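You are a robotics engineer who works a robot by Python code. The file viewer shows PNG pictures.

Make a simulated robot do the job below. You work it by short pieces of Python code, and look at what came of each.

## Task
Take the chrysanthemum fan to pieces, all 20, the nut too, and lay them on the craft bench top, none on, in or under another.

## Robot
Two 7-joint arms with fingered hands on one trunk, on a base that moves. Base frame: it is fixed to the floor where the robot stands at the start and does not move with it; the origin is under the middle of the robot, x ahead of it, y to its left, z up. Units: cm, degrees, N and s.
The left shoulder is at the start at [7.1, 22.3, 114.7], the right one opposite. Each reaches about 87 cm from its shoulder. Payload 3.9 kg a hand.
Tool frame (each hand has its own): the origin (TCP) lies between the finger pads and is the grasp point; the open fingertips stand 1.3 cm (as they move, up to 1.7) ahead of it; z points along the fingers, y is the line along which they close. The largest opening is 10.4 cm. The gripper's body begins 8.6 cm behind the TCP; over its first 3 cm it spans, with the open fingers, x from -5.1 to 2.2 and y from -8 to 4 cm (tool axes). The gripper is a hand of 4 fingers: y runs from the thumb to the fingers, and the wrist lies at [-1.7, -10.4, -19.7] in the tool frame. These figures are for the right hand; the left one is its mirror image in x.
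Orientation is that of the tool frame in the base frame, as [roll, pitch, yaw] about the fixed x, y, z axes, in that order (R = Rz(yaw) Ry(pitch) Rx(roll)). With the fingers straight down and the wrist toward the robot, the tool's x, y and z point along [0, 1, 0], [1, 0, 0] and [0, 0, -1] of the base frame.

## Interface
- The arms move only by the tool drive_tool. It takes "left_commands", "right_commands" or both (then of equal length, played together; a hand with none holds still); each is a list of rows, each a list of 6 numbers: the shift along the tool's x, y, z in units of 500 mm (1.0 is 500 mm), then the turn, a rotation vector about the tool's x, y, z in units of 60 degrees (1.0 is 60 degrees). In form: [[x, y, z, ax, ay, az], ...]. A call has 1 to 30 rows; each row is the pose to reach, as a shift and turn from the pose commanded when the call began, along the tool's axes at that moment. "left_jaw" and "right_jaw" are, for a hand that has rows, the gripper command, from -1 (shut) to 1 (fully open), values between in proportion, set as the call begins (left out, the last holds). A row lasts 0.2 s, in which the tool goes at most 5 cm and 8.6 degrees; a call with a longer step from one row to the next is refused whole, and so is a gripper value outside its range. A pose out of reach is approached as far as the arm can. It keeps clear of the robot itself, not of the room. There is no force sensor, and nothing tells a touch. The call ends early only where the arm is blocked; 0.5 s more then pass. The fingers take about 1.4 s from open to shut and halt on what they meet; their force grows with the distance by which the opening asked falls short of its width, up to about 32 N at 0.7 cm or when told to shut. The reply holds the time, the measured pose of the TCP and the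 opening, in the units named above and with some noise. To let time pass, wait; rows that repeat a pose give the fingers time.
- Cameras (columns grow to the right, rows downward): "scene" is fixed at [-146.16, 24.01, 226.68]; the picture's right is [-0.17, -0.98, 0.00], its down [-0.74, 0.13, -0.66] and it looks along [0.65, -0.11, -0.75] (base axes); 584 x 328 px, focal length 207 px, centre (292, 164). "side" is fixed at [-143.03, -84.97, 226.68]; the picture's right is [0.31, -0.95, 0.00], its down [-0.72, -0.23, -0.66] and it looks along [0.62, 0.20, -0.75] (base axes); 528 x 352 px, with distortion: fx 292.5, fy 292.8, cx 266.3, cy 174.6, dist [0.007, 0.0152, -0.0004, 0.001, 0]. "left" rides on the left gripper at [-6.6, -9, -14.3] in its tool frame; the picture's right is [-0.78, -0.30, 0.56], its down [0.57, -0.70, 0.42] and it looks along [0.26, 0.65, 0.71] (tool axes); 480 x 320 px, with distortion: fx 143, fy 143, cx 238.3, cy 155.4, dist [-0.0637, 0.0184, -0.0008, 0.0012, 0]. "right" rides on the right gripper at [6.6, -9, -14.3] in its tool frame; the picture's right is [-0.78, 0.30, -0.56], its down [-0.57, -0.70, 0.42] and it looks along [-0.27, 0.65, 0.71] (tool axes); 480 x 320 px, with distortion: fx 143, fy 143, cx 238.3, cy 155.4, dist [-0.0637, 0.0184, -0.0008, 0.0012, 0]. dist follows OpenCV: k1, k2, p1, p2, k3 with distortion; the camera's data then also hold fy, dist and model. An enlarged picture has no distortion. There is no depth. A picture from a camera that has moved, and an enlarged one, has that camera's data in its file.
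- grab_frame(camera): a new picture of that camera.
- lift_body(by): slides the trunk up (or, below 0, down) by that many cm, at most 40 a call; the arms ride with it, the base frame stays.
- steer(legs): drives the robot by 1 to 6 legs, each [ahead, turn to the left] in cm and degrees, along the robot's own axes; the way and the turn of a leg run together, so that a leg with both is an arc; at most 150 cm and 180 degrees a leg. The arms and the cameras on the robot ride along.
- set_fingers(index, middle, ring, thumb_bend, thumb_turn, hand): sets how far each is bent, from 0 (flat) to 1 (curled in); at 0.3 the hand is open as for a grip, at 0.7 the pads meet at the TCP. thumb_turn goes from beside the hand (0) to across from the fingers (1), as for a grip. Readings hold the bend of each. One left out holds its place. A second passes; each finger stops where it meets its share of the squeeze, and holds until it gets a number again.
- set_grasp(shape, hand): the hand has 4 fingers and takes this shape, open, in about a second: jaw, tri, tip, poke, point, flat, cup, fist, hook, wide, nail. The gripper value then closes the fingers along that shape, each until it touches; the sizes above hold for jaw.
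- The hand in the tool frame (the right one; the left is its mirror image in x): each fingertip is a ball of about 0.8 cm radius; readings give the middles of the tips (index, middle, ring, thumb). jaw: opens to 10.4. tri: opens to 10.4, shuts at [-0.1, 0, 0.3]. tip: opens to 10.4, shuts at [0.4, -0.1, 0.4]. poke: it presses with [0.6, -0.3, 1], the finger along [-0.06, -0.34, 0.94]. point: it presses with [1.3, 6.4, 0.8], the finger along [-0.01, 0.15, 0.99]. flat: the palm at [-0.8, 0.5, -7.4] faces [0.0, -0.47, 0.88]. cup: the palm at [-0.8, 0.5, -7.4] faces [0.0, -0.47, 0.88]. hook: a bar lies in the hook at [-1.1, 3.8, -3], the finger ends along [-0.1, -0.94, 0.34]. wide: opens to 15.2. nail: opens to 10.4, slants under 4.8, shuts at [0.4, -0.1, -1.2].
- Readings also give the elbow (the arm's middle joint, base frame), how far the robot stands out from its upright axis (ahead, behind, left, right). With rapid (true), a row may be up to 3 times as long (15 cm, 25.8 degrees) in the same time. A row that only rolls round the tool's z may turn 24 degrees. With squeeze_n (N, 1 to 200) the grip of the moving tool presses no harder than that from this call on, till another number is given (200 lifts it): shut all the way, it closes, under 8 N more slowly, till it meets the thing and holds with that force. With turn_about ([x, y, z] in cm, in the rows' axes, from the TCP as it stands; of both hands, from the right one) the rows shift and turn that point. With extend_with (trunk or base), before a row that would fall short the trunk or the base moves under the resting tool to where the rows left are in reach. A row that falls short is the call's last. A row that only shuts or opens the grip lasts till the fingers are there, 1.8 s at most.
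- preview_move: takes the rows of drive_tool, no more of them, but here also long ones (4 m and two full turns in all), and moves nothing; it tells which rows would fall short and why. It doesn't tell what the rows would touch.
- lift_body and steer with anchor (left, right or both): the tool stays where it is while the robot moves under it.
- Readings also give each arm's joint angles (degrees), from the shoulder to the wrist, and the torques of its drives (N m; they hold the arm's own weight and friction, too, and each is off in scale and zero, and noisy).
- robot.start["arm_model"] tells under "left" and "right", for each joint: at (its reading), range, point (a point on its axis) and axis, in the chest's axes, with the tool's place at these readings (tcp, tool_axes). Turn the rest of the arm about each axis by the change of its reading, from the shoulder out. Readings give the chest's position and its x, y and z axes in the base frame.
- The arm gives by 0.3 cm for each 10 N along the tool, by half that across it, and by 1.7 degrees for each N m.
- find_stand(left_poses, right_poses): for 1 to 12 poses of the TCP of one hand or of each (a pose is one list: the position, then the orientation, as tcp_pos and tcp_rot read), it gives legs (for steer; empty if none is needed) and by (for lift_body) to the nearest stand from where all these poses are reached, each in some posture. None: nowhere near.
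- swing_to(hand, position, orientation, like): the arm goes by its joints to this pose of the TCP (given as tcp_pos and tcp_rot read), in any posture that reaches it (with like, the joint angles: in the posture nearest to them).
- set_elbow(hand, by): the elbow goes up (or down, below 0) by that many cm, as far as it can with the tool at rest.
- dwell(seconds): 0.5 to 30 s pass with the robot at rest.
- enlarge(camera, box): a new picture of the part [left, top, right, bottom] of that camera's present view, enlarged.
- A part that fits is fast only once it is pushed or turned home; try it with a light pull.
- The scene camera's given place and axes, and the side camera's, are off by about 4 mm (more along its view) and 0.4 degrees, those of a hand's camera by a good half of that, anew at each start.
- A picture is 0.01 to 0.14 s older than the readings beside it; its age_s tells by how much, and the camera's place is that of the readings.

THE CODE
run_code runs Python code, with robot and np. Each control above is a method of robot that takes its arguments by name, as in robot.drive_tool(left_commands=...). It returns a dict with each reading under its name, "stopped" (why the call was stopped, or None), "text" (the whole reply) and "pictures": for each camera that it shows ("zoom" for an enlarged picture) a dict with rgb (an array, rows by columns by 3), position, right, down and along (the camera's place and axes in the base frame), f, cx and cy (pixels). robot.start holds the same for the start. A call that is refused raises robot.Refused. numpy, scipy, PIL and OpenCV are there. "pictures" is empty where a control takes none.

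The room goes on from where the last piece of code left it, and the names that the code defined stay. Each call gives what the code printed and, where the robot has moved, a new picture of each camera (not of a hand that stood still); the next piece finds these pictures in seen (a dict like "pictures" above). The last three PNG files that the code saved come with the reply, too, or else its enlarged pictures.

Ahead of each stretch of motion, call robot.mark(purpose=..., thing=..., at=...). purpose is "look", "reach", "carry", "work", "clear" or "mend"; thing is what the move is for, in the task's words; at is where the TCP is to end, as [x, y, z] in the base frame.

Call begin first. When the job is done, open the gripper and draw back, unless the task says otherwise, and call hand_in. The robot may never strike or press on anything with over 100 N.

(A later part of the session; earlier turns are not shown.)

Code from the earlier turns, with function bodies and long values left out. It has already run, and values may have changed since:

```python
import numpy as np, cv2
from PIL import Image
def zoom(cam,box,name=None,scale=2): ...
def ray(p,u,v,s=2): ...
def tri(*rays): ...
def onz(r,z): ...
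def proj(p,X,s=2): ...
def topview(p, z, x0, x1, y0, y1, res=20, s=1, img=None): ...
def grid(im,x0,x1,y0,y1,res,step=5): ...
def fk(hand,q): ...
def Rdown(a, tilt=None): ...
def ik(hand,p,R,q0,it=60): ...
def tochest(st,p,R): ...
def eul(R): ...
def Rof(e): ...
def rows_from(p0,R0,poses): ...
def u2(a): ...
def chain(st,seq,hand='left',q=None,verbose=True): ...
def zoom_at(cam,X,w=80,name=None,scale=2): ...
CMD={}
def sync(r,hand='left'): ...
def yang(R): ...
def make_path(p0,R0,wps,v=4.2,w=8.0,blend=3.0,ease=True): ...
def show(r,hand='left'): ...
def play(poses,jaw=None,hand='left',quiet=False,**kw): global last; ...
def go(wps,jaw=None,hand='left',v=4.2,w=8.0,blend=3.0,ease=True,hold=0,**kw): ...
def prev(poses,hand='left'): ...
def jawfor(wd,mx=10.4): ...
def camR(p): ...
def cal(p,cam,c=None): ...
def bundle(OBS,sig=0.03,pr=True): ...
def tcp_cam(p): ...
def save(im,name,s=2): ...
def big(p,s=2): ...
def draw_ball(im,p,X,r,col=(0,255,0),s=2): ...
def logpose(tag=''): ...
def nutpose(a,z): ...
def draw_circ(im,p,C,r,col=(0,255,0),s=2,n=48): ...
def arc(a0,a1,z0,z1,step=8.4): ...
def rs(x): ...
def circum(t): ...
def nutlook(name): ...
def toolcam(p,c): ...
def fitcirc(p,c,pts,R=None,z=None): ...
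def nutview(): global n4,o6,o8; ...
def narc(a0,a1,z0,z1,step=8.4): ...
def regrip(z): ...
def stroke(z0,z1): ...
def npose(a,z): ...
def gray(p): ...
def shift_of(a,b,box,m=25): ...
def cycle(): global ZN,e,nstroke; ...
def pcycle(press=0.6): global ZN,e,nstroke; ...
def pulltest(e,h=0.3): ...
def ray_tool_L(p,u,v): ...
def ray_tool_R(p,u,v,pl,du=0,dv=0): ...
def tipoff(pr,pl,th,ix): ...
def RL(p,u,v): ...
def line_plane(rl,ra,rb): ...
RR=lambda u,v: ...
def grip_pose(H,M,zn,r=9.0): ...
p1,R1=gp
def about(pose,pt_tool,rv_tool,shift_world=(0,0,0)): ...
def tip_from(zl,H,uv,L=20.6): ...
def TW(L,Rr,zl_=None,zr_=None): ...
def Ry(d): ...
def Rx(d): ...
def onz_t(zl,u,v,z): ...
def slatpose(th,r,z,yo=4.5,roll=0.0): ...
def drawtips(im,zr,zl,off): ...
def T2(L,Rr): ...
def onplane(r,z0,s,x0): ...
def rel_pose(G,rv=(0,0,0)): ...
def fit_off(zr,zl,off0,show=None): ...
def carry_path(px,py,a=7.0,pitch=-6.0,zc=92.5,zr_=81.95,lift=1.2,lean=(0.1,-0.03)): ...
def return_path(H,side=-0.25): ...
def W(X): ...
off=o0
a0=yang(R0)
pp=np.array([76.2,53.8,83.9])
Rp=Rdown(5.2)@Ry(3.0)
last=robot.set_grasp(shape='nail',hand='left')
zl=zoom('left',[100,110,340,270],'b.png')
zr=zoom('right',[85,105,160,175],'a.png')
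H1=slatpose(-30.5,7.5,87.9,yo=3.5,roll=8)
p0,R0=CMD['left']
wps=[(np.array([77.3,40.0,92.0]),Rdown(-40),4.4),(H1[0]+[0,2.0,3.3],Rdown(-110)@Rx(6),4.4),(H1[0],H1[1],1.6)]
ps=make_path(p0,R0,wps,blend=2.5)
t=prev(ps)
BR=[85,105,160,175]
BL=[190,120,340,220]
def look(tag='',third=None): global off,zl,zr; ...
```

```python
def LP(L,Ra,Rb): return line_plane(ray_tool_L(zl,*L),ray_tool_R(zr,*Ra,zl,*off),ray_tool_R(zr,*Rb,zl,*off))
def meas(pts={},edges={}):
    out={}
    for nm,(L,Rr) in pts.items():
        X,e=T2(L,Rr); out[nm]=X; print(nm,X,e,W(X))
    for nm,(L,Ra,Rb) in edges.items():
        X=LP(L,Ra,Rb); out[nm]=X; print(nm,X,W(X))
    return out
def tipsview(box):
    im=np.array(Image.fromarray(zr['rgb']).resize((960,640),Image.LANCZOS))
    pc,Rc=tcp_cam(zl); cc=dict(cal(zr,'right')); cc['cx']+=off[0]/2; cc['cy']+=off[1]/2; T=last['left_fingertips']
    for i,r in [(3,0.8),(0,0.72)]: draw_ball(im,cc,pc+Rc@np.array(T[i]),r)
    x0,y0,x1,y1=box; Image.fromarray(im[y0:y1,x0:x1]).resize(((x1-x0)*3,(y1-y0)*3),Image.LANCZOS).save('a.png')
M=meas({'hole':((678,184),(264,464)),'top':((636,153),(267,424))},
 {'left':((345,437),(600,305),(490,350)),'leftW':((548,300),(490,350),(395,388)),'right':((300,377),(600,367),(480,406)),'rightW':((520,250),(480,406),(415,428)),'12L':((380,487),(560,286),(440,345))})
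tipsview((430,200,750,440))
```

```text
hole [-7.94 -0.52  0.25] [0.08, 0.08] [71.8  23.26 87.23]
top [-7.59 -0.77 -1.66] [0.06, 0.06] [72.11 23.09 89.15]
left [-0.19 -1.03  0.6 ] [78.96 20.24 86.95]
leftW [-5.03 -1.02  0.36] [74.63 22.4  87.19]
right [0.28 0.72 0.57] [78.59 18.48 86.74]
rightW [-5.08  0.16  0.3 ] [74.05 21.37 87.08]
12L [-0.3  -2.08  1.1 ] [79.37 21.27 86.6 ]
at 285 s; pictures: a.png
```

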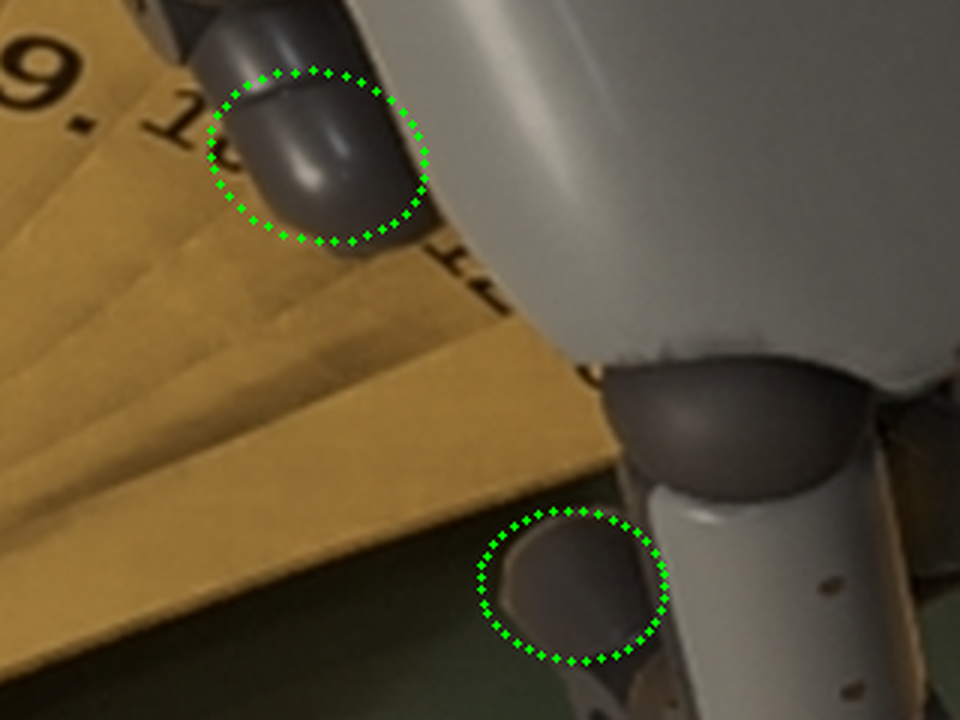

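```python
NZ=-0.40
G1=rel_pose((-0.5,-0.24,0.94),(1,-2.5,0))
robot.mark(purpose='reach',thing='slat 13',at=[float(x) for x in G1[0]])
go([G1],v=0.5,w=3,quiet=True)
logpose('down13'); z2=zoom('right',[110,130,150,157],'b.png')
play([G1],jaw=-1,squeeze_n=8)
look('shut13')
```

```text
down13 cmd [78.75 19.4  86.06] read-cmd [-0.13 -0.31  0.03] cam-cmd [-0.18 -0.15  0.13] rot [ 0.02  0.   -0.18]
t 288.5 stop None pos [78.63, 19.1, 86.12] rot [-170.9, 2.3, -26.9] w 1.41 tips [[-0.81, 1.34, -1.33], [1.09, -0.29, -5.07], [2.96, -0.73, -5.93], [-0.06, -1.61, -1.4]] q [52.0, 43.9, -47.3, 75.4, 93.0, -84.5, -72.1] cz 120.62
shut13 cmd [78.75 19.4  86.06] read-cmd [-0.12 -0.3   0.06] cam-cmd [-0.08 -0.11  0.15] rot [-0.01 -0.12 -0.09]
at 289 s; pictures: scene, left, side, b.png, a.png, c.png
```

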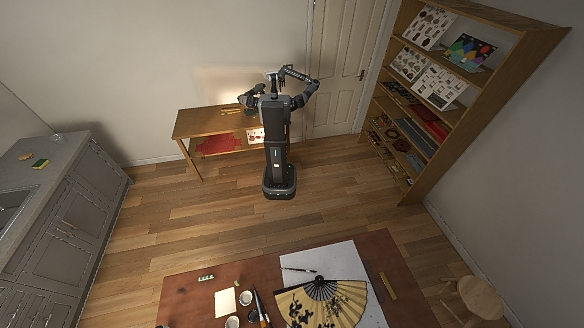

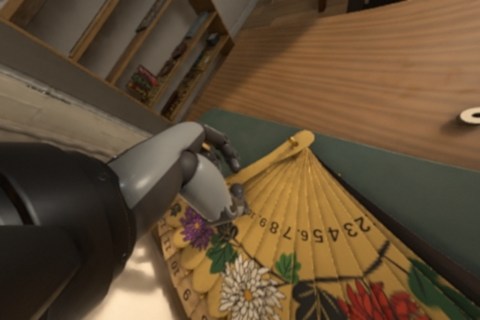

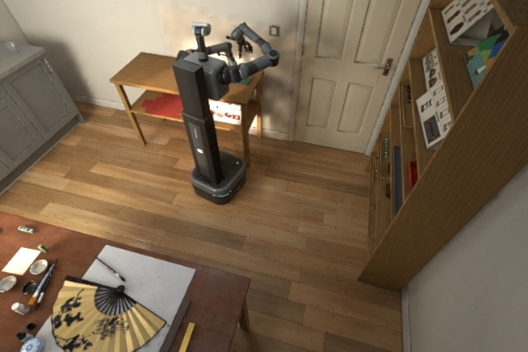

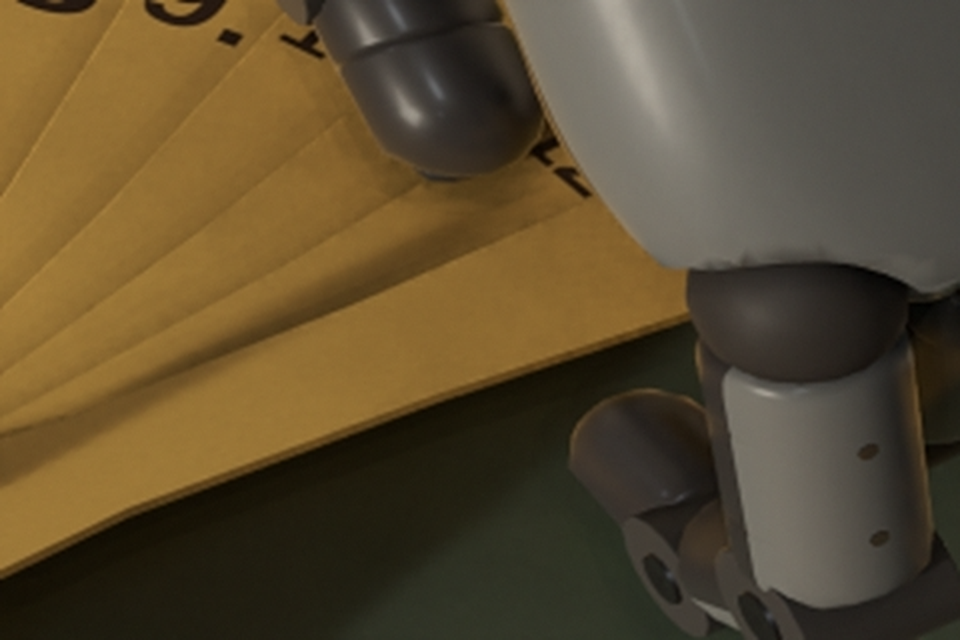

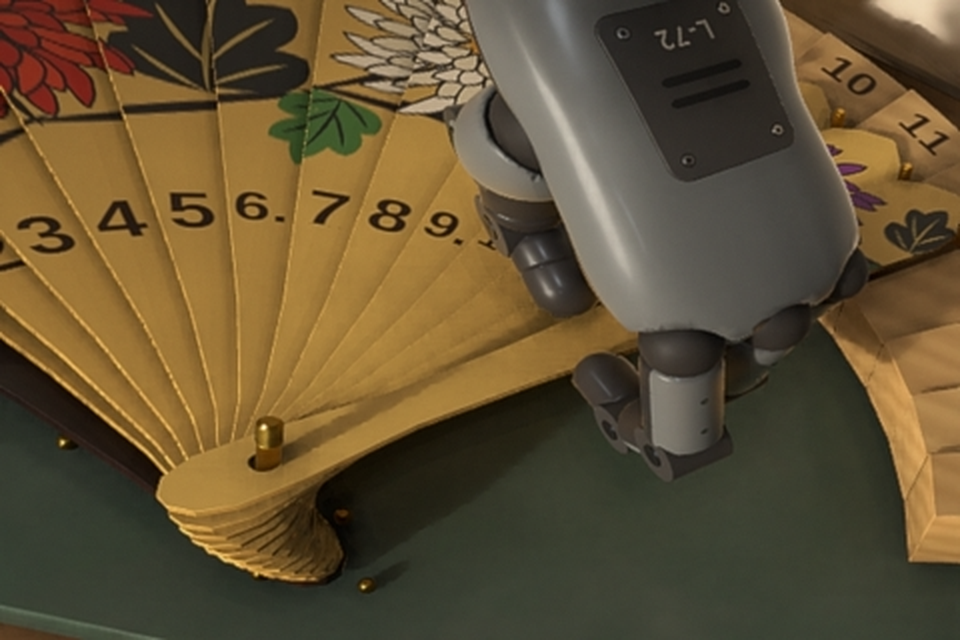

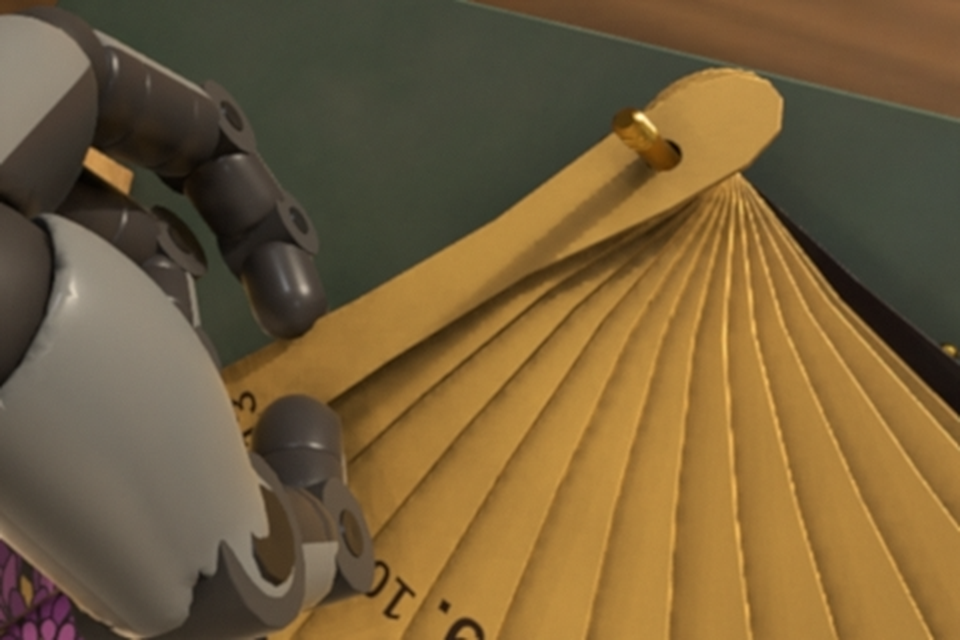

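```python
z2=zoom('right',[115,135,145,155],'b.png'); z3=zoom('left',[218,158,268,192],'c.png')
for n in ['b.png','c.png']:
    im=np.array(Image.open(n)).astype(float); im=(255*(im/255)**0.65).astype(np.uint8); Image.fromarray(im).save(n)
```

```text
at 289 s; pictures: b.png, c.png
```

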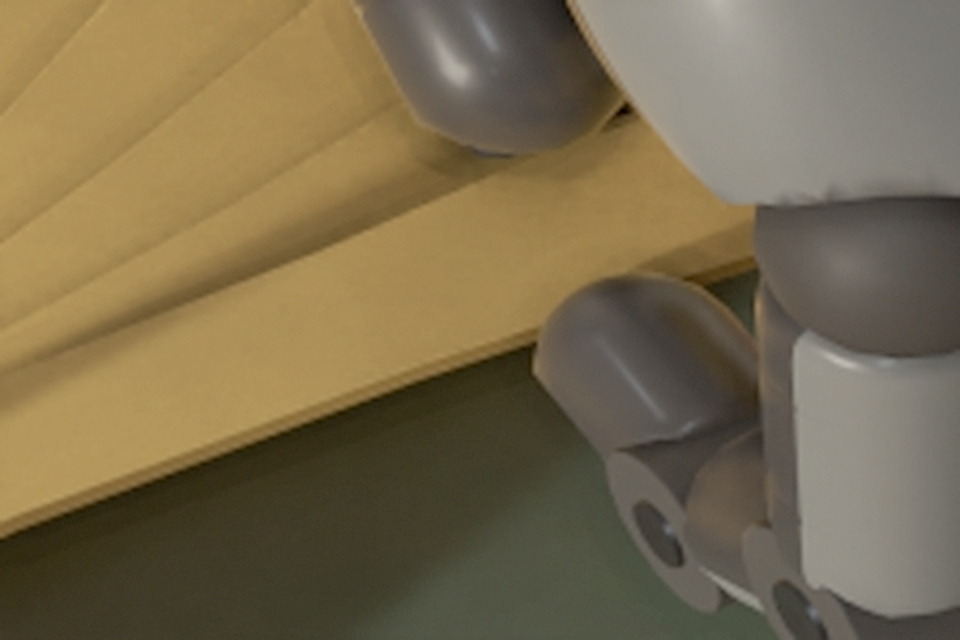

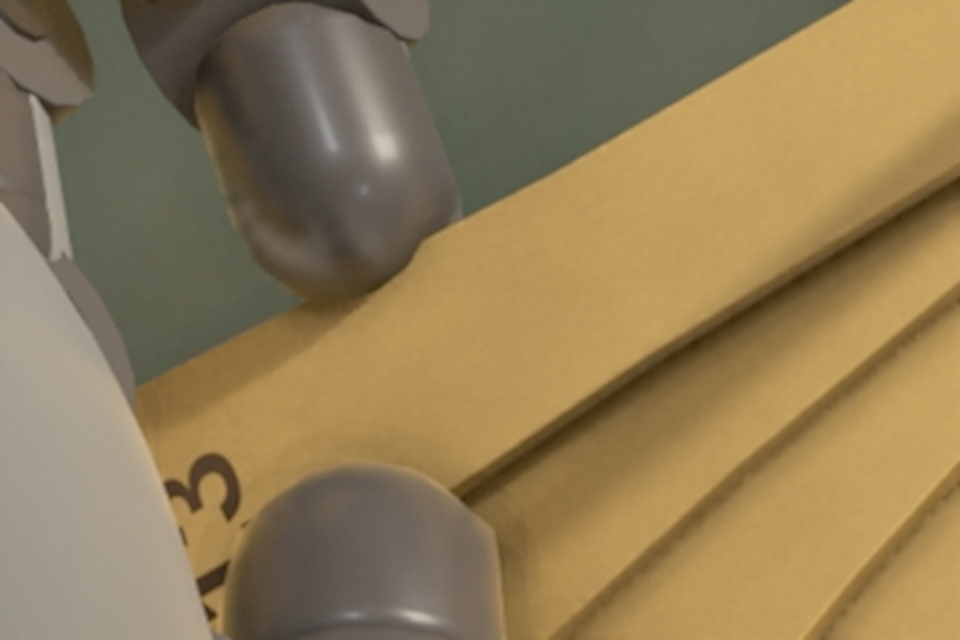

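```python
p0,R0=CMD['left']; ex=np.r_[u2(-24),0]; ey=R0[:,1]
robot.mark(purpose='work',thing='slat 13',at=[float(x) for x in p0-0.6*ex+[0,0,0.4]])
play([(p0+0.08*ey+[0,0,0.12],R0),(p0+0.1*ey+[0,0,0.2],R0)])
z2=zoom('right',[115,135,145,155],'b.png')
assert last['left_gripper_width']<1.35
p1=p0+0.05*ey
play([(p1-0.2*ex+[0,0,0.3],R0),(p1-0.45*ex+[0,0,0.35],R0),(p1-0.7*ex+[0,0,0.4],R0)])
look('pull13')
```

```text
t 289.2 stop None pos [78.49, 19.18, 86.08] rot [-170.9, 2.3, -26.9] w 1.35 tips [[-0.73, 1.14, -1.34], [1.06, -0.33, -5.61], [2.95, -0.61, -6.31], [-0.06, -1.61, -1.4]] q [51.9, 44.0, -47.3, 75.7, 93.0, -84.5, -71.9] cz 120.61
Traceback (most recent call last):
  File "code147", line 5, in <module>
    assert last['left_gripper_width']<1.35
           ^^^^^^^^^^^^^^^^^^^^^^^^^^^^^^^
AssertionError
at 289 s; pictures: scene, side, b.png
```

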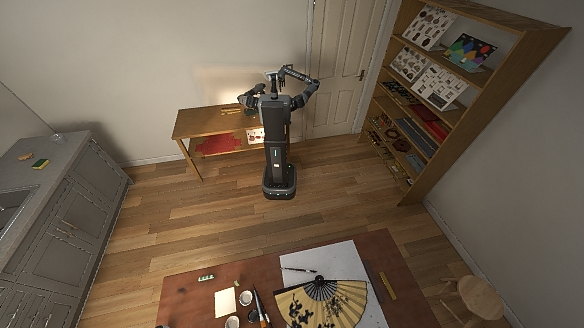

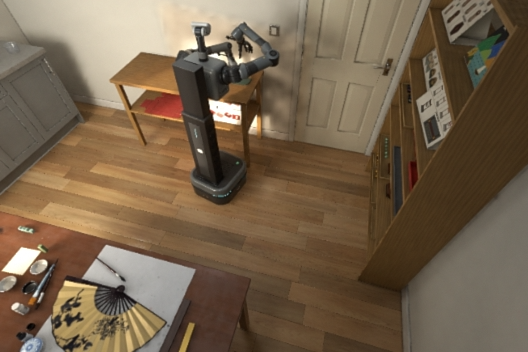

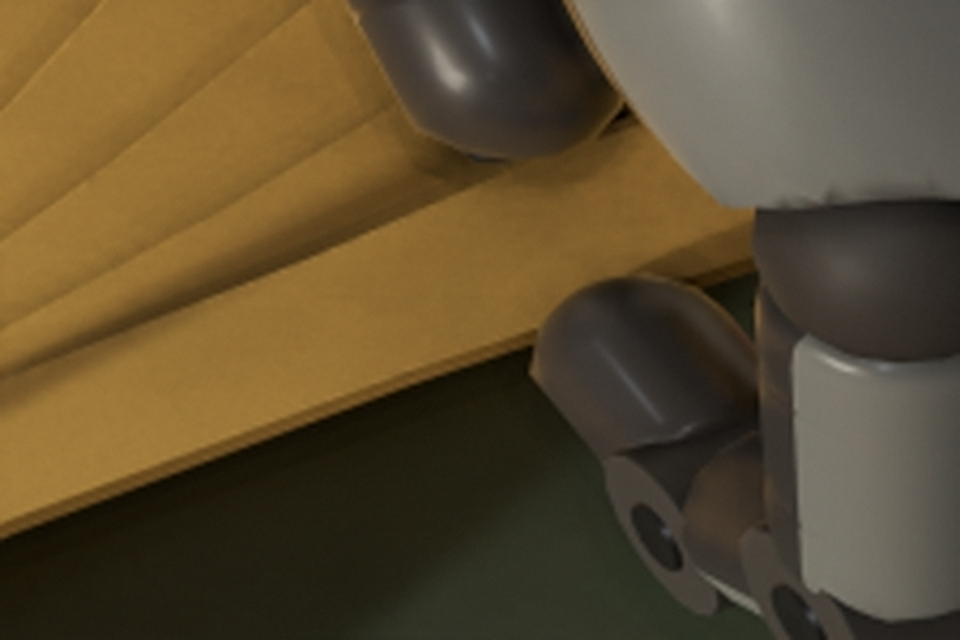

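```python
p1=CMD['left'][0].copy()
play([(p1-0.2*ex+[0,0,0.0],R0),(p1-0.45*ex+[0,0,0.02],R0),(p1-0.7*ex+[0,0,0.05],R0)])
z2=look('pull13',('right',[112,135,142,155]))
```

```text
t 290.1 stop None pos [78.01, 19.23, 86.19] rot [-170.9, 2.3, -26.9] w 1.37 tips [[-0.73, 1.14, -1.34], [1.1, -0.13, -5.65], [2.98, -0.51, -6.38], [-0.01, -1.43, -1.43]] q [51.1, 44.9, -47.0, 77.7, 93.1, -84.3, -71.2] cz 120.61
pull13 cmd [78.07 19.6  86.29] read-cmd [-0.06 -0.37 -0.1 ] cam-cmd [ 0.14 -0.25  0.06] rot [-0.06 -0.14 -0.24]
at 290 s; pictures: scene, left, side, a.png, c.png, b.png
```

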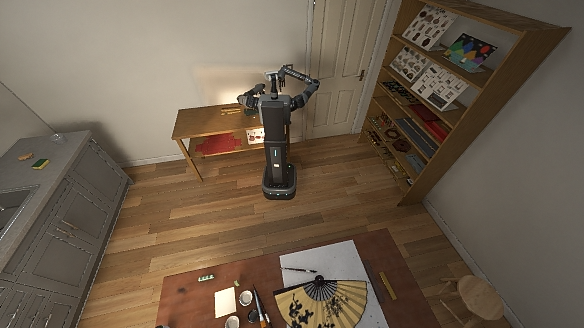

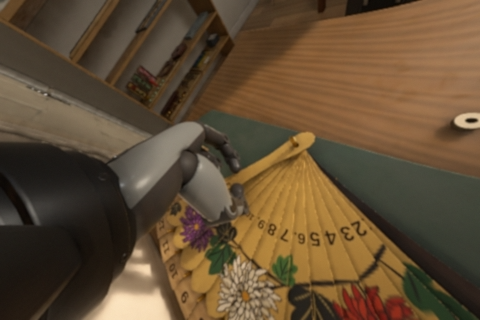

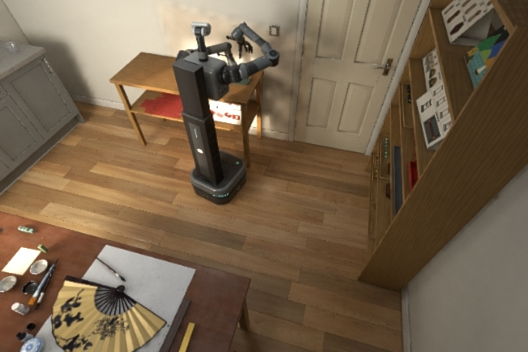

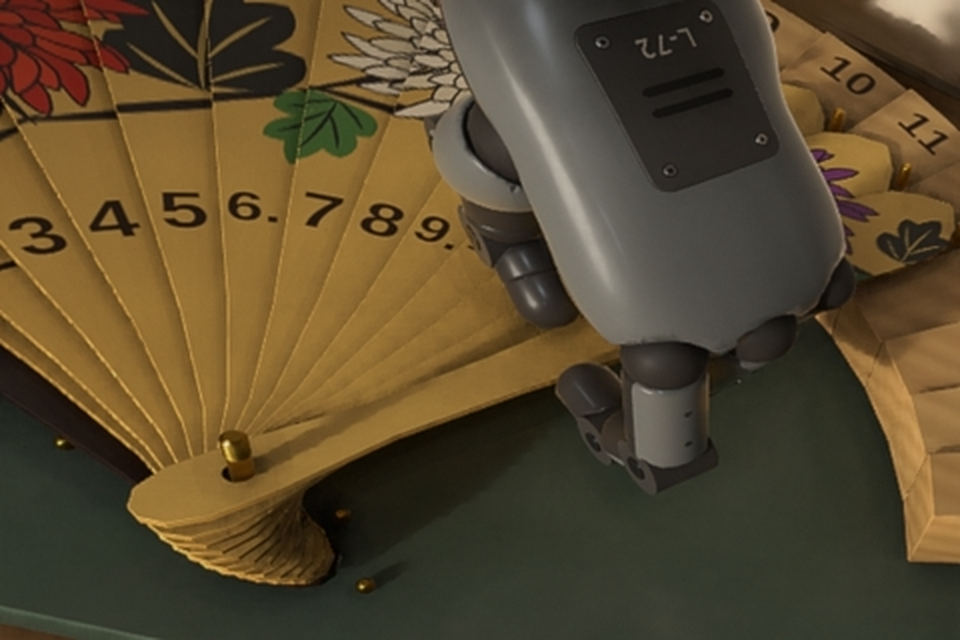

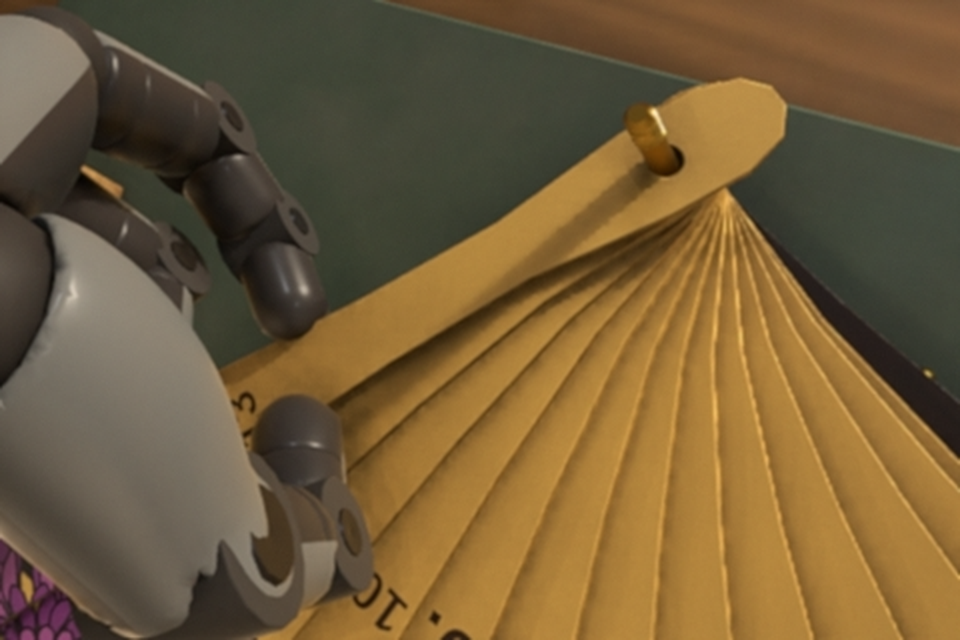

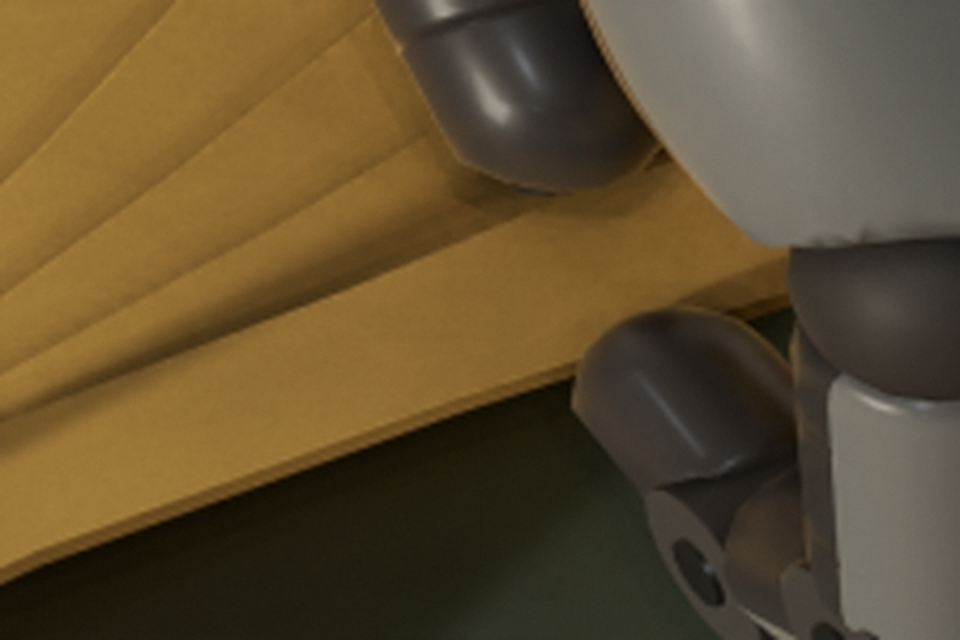

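```python
z3=zoom('left',[265,122,325,162],'c.png'); z4=zoom('right',[85,145,121,169],'b.png')
M=meas({'hole':((665,161),(238,470)),'top':((639,111),(233,438))})
```

```text
hole [-8.   -0.59 -0.7 ] [0.0, 0.0] [71.17 23.59 87.42]
top [-7.98 -0.78 -2.56] [0.02, 0.02] [71.21 23.45 89.29]
at 290 s; pictures: c.png, b.png
```

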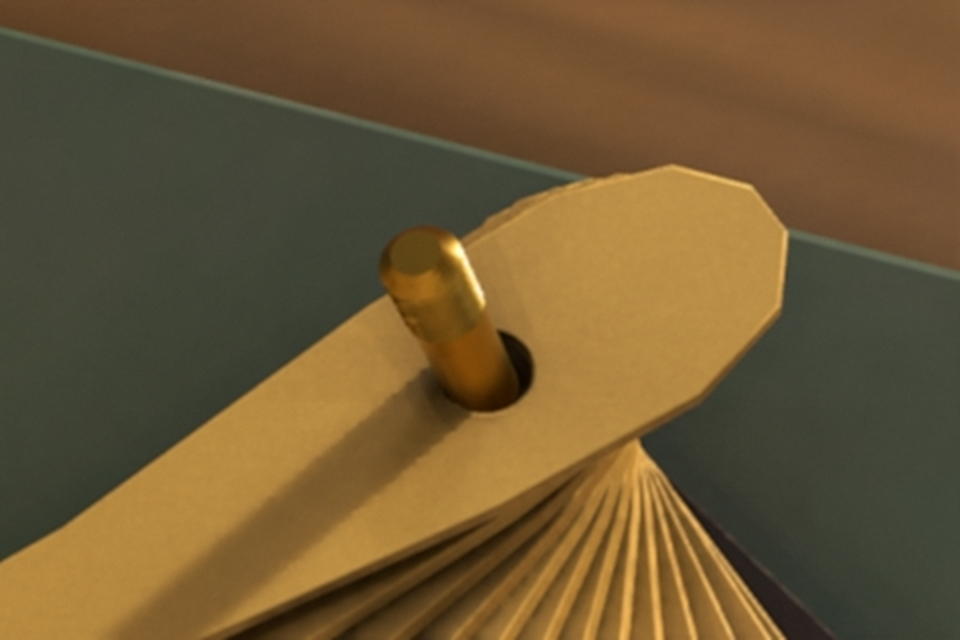

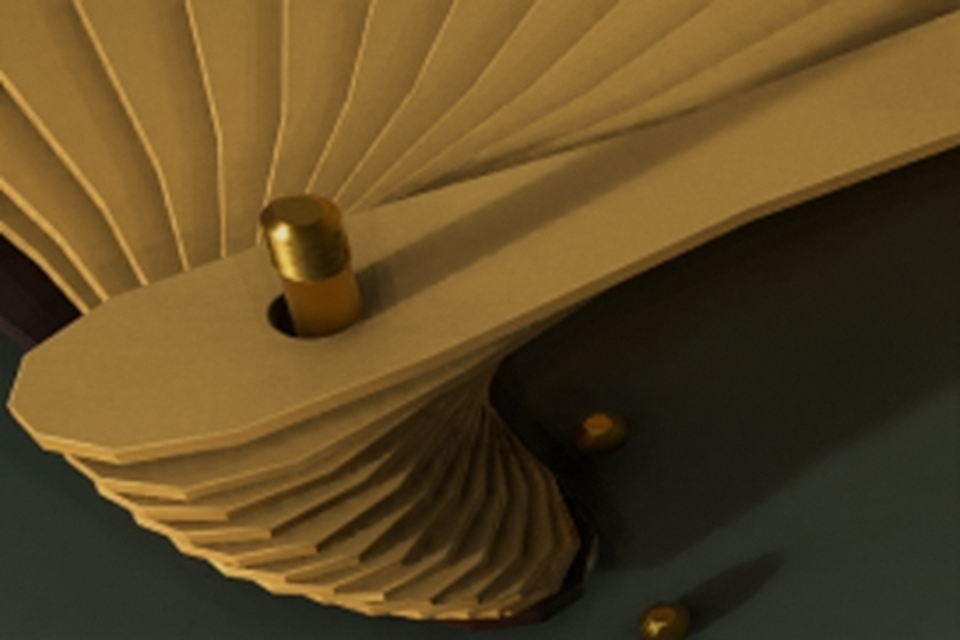

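```python
P0=(CMD['left'][0].copy(),CMD['left'][1].copy()); ex=np.r_[u2(-30),0]; LE=np.array([-0.01,-0.04,1.0])
HO=np.array([-8.0,-0.59,-0.6]); AX=np.array([0.998,0.06,0.0])
robot.mark(purpose='carry',thing='slat 13',at=[71.0,60.5,82.0])
ps=[about(P0,HO,-r*AX,0.12*s*ex+h*LE) for r,s,h in [(1,0.8,0.15),(3,1,0.45),(5,1,0.85),(5,1,1.25),(5,1,1.55)]]
play(ps)
z2=look('lift13',('left',[265,122,325,162]))
```

```text
t 291.5 stop None pos [77.99, 19.27, 87.7] rot [-175.8, 2.5, -26.7] w 1.23 tips [[-0.8, 1.32, -1.25], [1.1, -0.13, -5.65], [2.97, -0.43, -6.44], [-0.01, -1.43, -1.43]] q [50.9, 45.3, -43.9, 76.3, 97.3, -86.0, -72.9] cz 120.62
lift13 cmd [78.13 19.43 87.85] read-cmd [-0.14 -0.16 -0.15] cam-cmd [ 0.05 -0.02  0.1 ] rot [ 0.03 -0.33 -0.16]
at 293 s; pictures: scene, left, side, a.png, c.png, b.png
```

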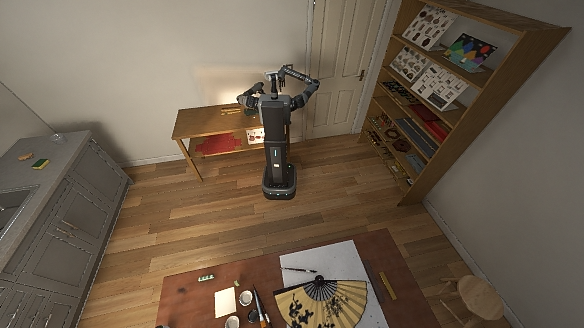

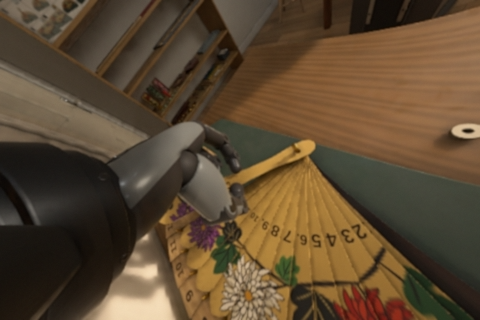

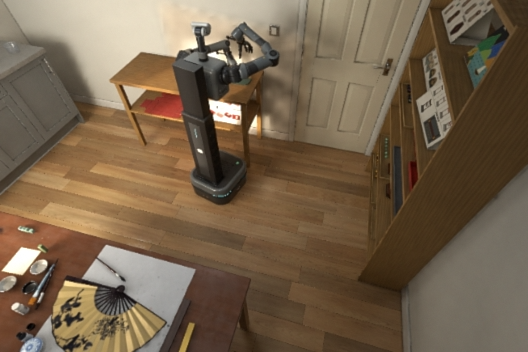

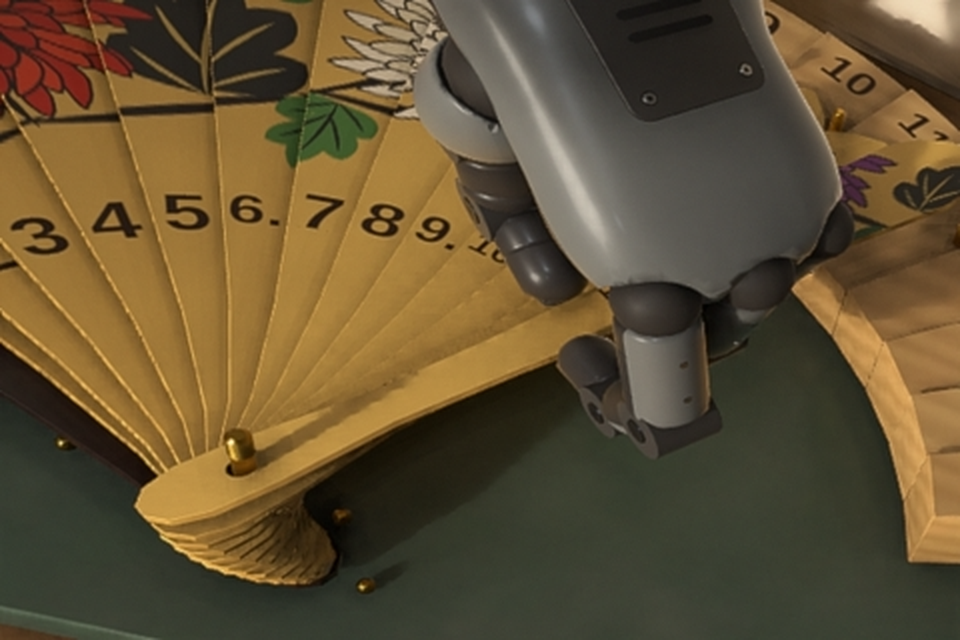

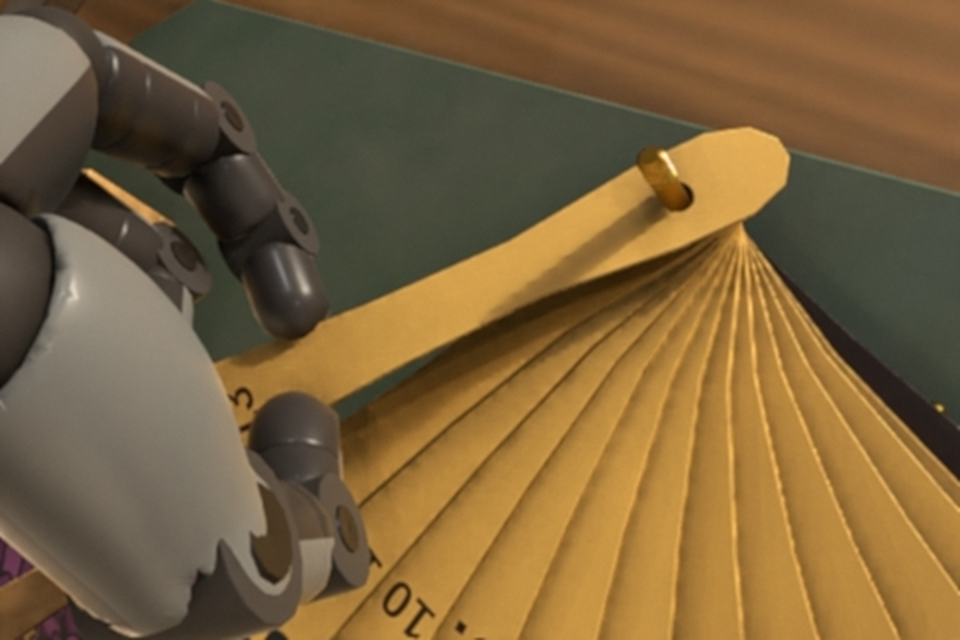

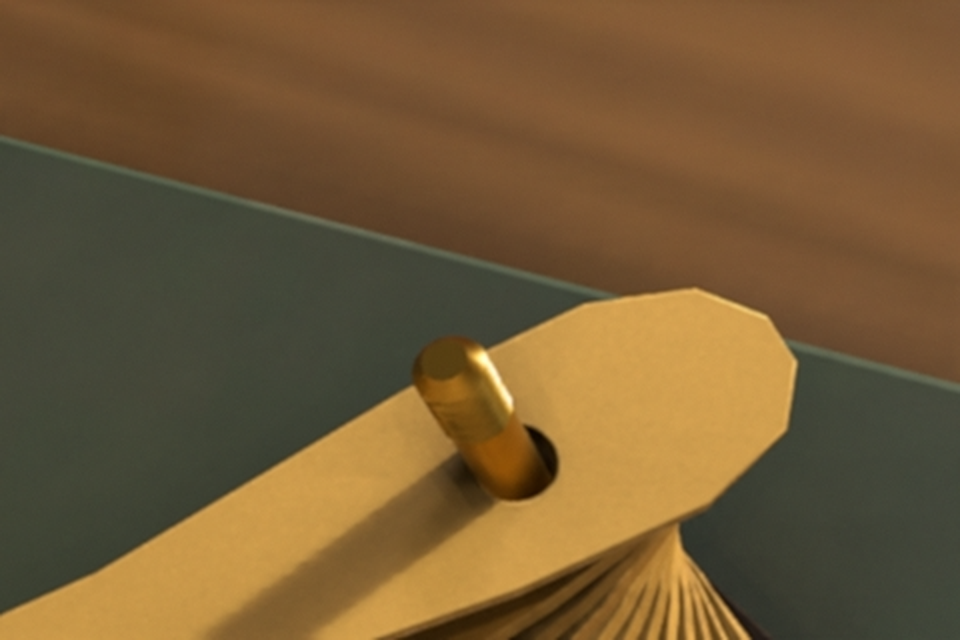

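```python
robot.mark(purpose='mend',thing='slat 13',at=[float(x) for x in CMD['left'][0]])
last=robot.set_fingers(ring=0.83,hand='left'); show(last); print(last['left_bend'],last['text'][:300])
z2=look('ring',('right',[115,115,175,155]))
```

```text
t 293.7 stop None pos [77.99, 19.25, 87.69] rot [-175.8, 2.5, -26.7] w 1.35 tips [[-0.8, 1.32, -1.25], [1.1, -0.13, -5.65], [3.04, -0.45, -6.02], [0.01, -1.32, -1.39]] q [50.9, 45.3, -43.9, 76.2, 97.3, -86.0, -73.0] cz 120.62
[0.74, 1.0, 0.99, 0.5, 1.0] clock: 293.7
left_tcp_pos: [77.99, 19.25, 87.69]
left_tcp_rot: [-175.8, 2.5, -26.7]
left_gripper_width: 1.35
left_shape: fingers
left_bend: [0.74, 1.0, 0.99, 0.5, 1.0]
left_fingertips: [[-0.8, 1.32, -1.25], [1.1, -0.13, -5.65], [3.04, -0.45, -6.02], [0.01, -1.32, -1.39]]
left_joint angles: [50.9, 45
ring cmd [78.13 19.43 87.85] read-cmd [-0.14 -0.18 -0.16] cam-cmd [ 0.06 -0.03  0.09] rot [ 0.02 -0.32 -0.16]
at 295 s; pictures: scene, side, a.png, c.png, b.png
```

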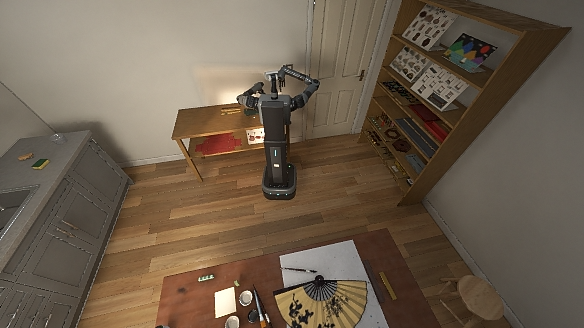

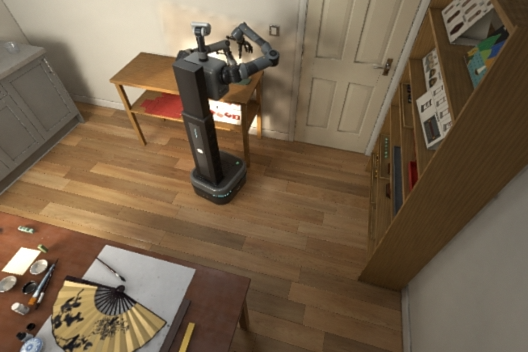

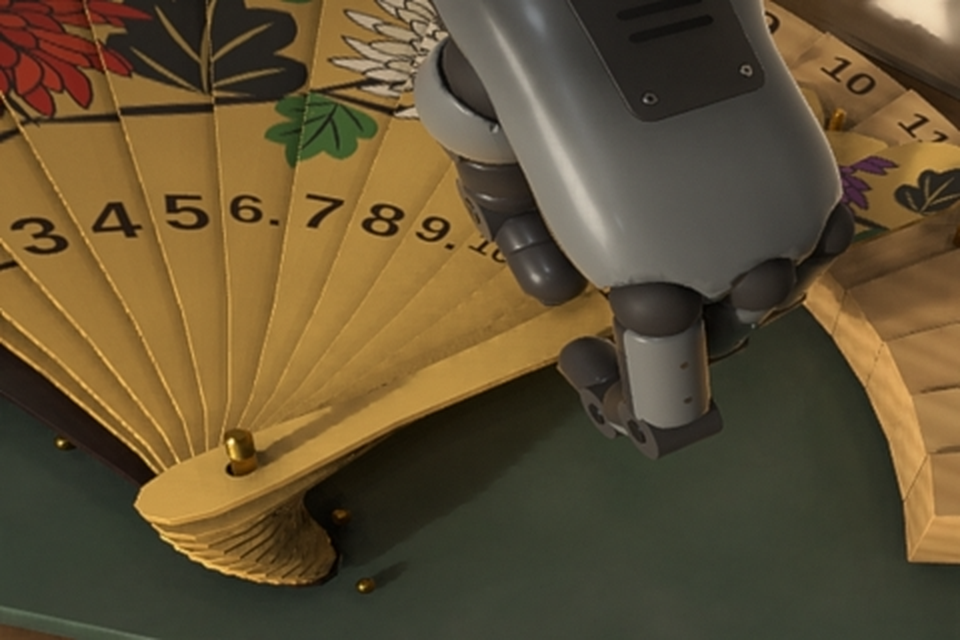

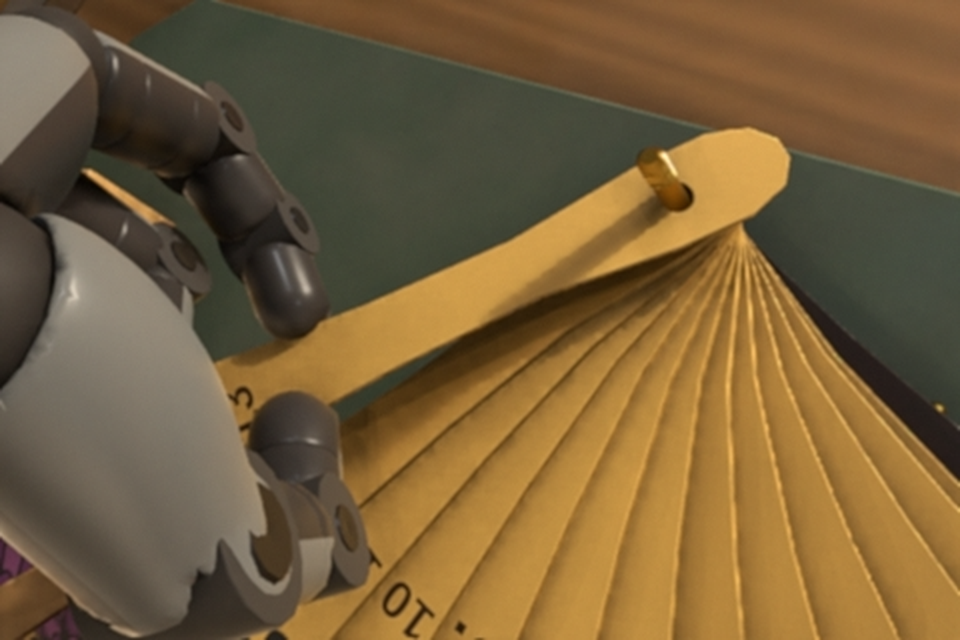

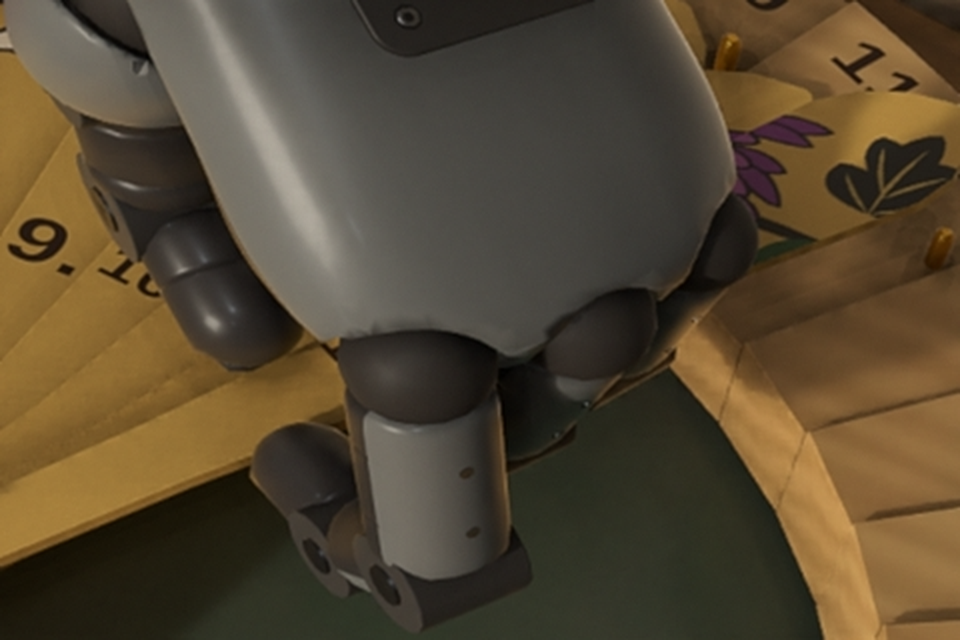

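```python
last=robot.dwell(seconds=0.5); show(last); print(last['left_bend'])
z2=zoom('right',[114,130,144,150],'b.png')
im=np.array(Image.open('b.png')).astype(float); im=np.clip((im-40)*1.7,0,255).astype(np.uint8); Image.fromarray(im).save('b.png')
z3=zoom('left',[170,120,270,187],'c.png')
```

```text
t 296.2 stop None pos [77.99, 19.25, 87.68] rot [-175.8, 2.5, -26.7] w 1.36 tips [[-0.8, 1.32, -1.25], [1.1, -0.13, -5.65], [3.04, -0.45, -6.02], [0.01, -1.32, -1.39]] q [50.9, 45.3, -43.9, 76.2, 97.3, -86.0, -73.0] cz 120.62
[0.74, 1.0, 0.99, 0.5, 1.0]
at 296 s; pictures: scene, side, b.png, c.png
```

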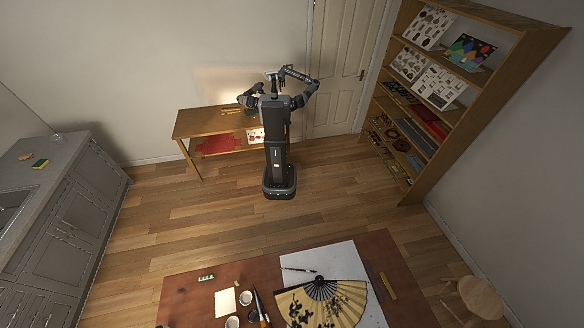

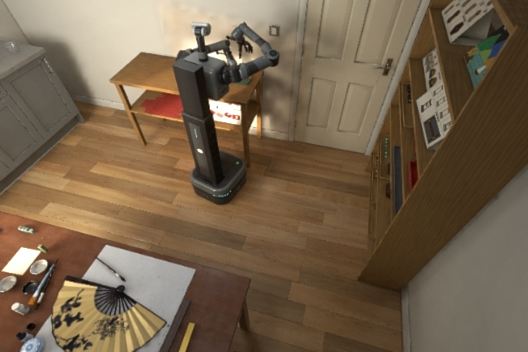

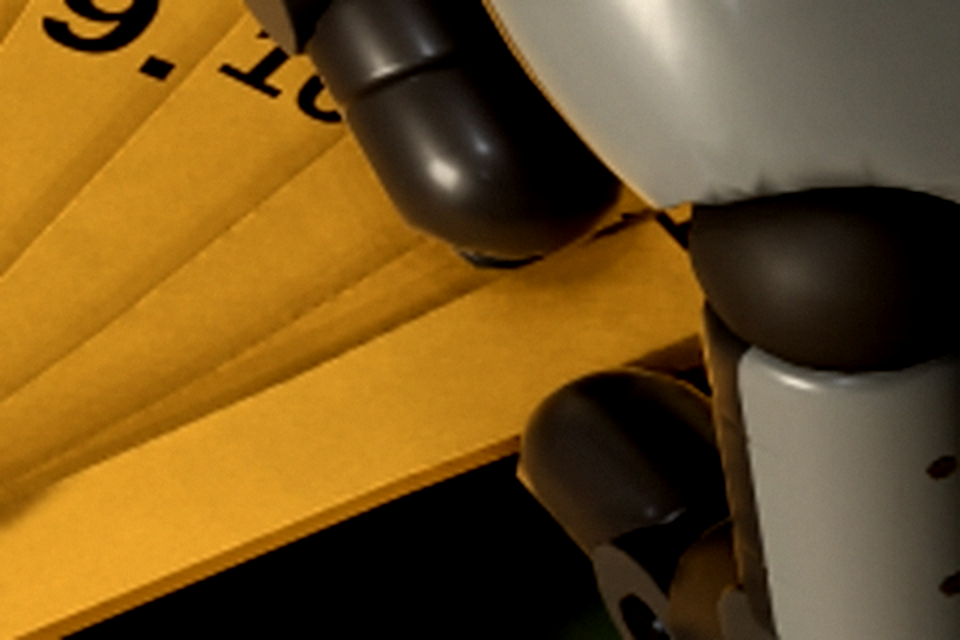

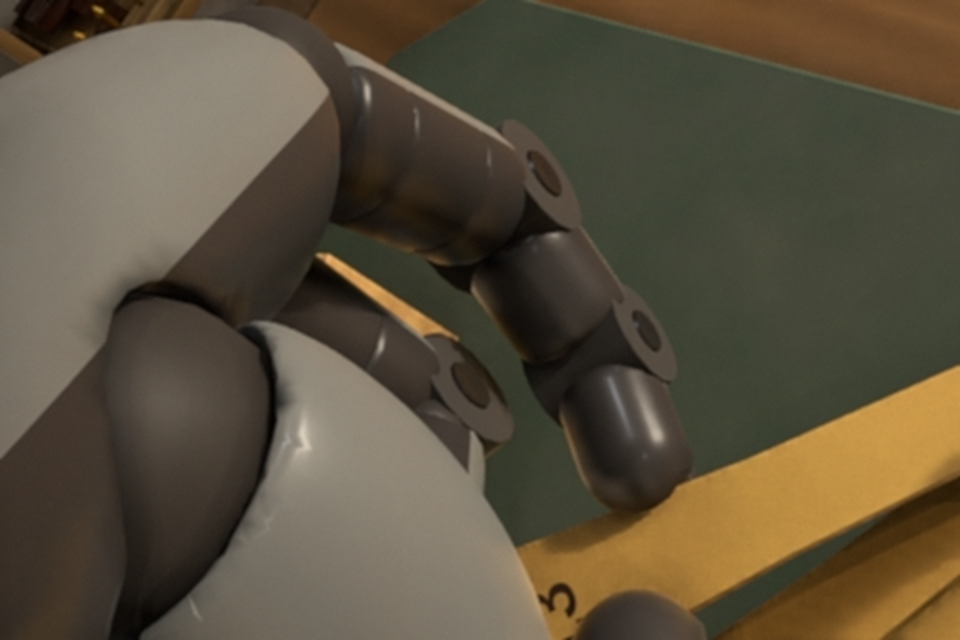

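```python
zl=zoom('left',BL,'c.png'); k2=z2['f']/575; o2=np.array([-3,12])*k2
RRz=lambda u,v: ray_tool_R(z2,u,v,zl,*o2)
for nm,L,Ra,Rb in [('left',(340,400),(60,478),(490,280)),('left2',(440,345),(60,478),(490,280)),('right',(335,316),(0,632),(520,433)),('right2',(450,269),(0,632),(520,433))]:
    print(nm,line_plane(ray_tool_L(zl,*L),RRz(*Ra),RRz(*Rb)))
for nm,uv in [('nail butt corner',(478,264)),('nail mid',(520,265))]:
    o,d=RRz(*uv); print(nm,[tuple(map(float,(o+d*(z-o[2])/d[2]).round(2))) for z in (-0.8,-0.6,-0.4,-0.2)])
im=np.array(Image.open('b.png')); pc,Rc=tcp_cam(zl); cc=dict(cal(z2,'right')); cc['cx']+=o2[0]/2; cc['cy']+=o2[1]/2
for i,r in [(3,0.8),(0,0.72)]: draw_ball(im,cc,pc+Rc@np.array(last['left_fingertips'][i]),r)
Image.fromarray(im).save('b.png')
```

```text
left [-0.75 -0.79 -0.27]
left2 [-2.92 -0.78  0.04]
right [-1.46  0.62 -0.67]
right2 [-3.82  0.35 -0.21]
nail butt corner [(-0.42, -0.76, -0.8), (-0.34, -0.85, -0.6), (-0.27, -0.93, -0.4), (-0.19, -1.01, -0.2)]
nail mid [(-0.17, -0.62, -0.8), (-0.1, -0.71, -0.6), (-0.02, -0.79, -0.4), (0.06, -0.87, -0.2)]
at 296 s; pictures: c.png, b.png
```

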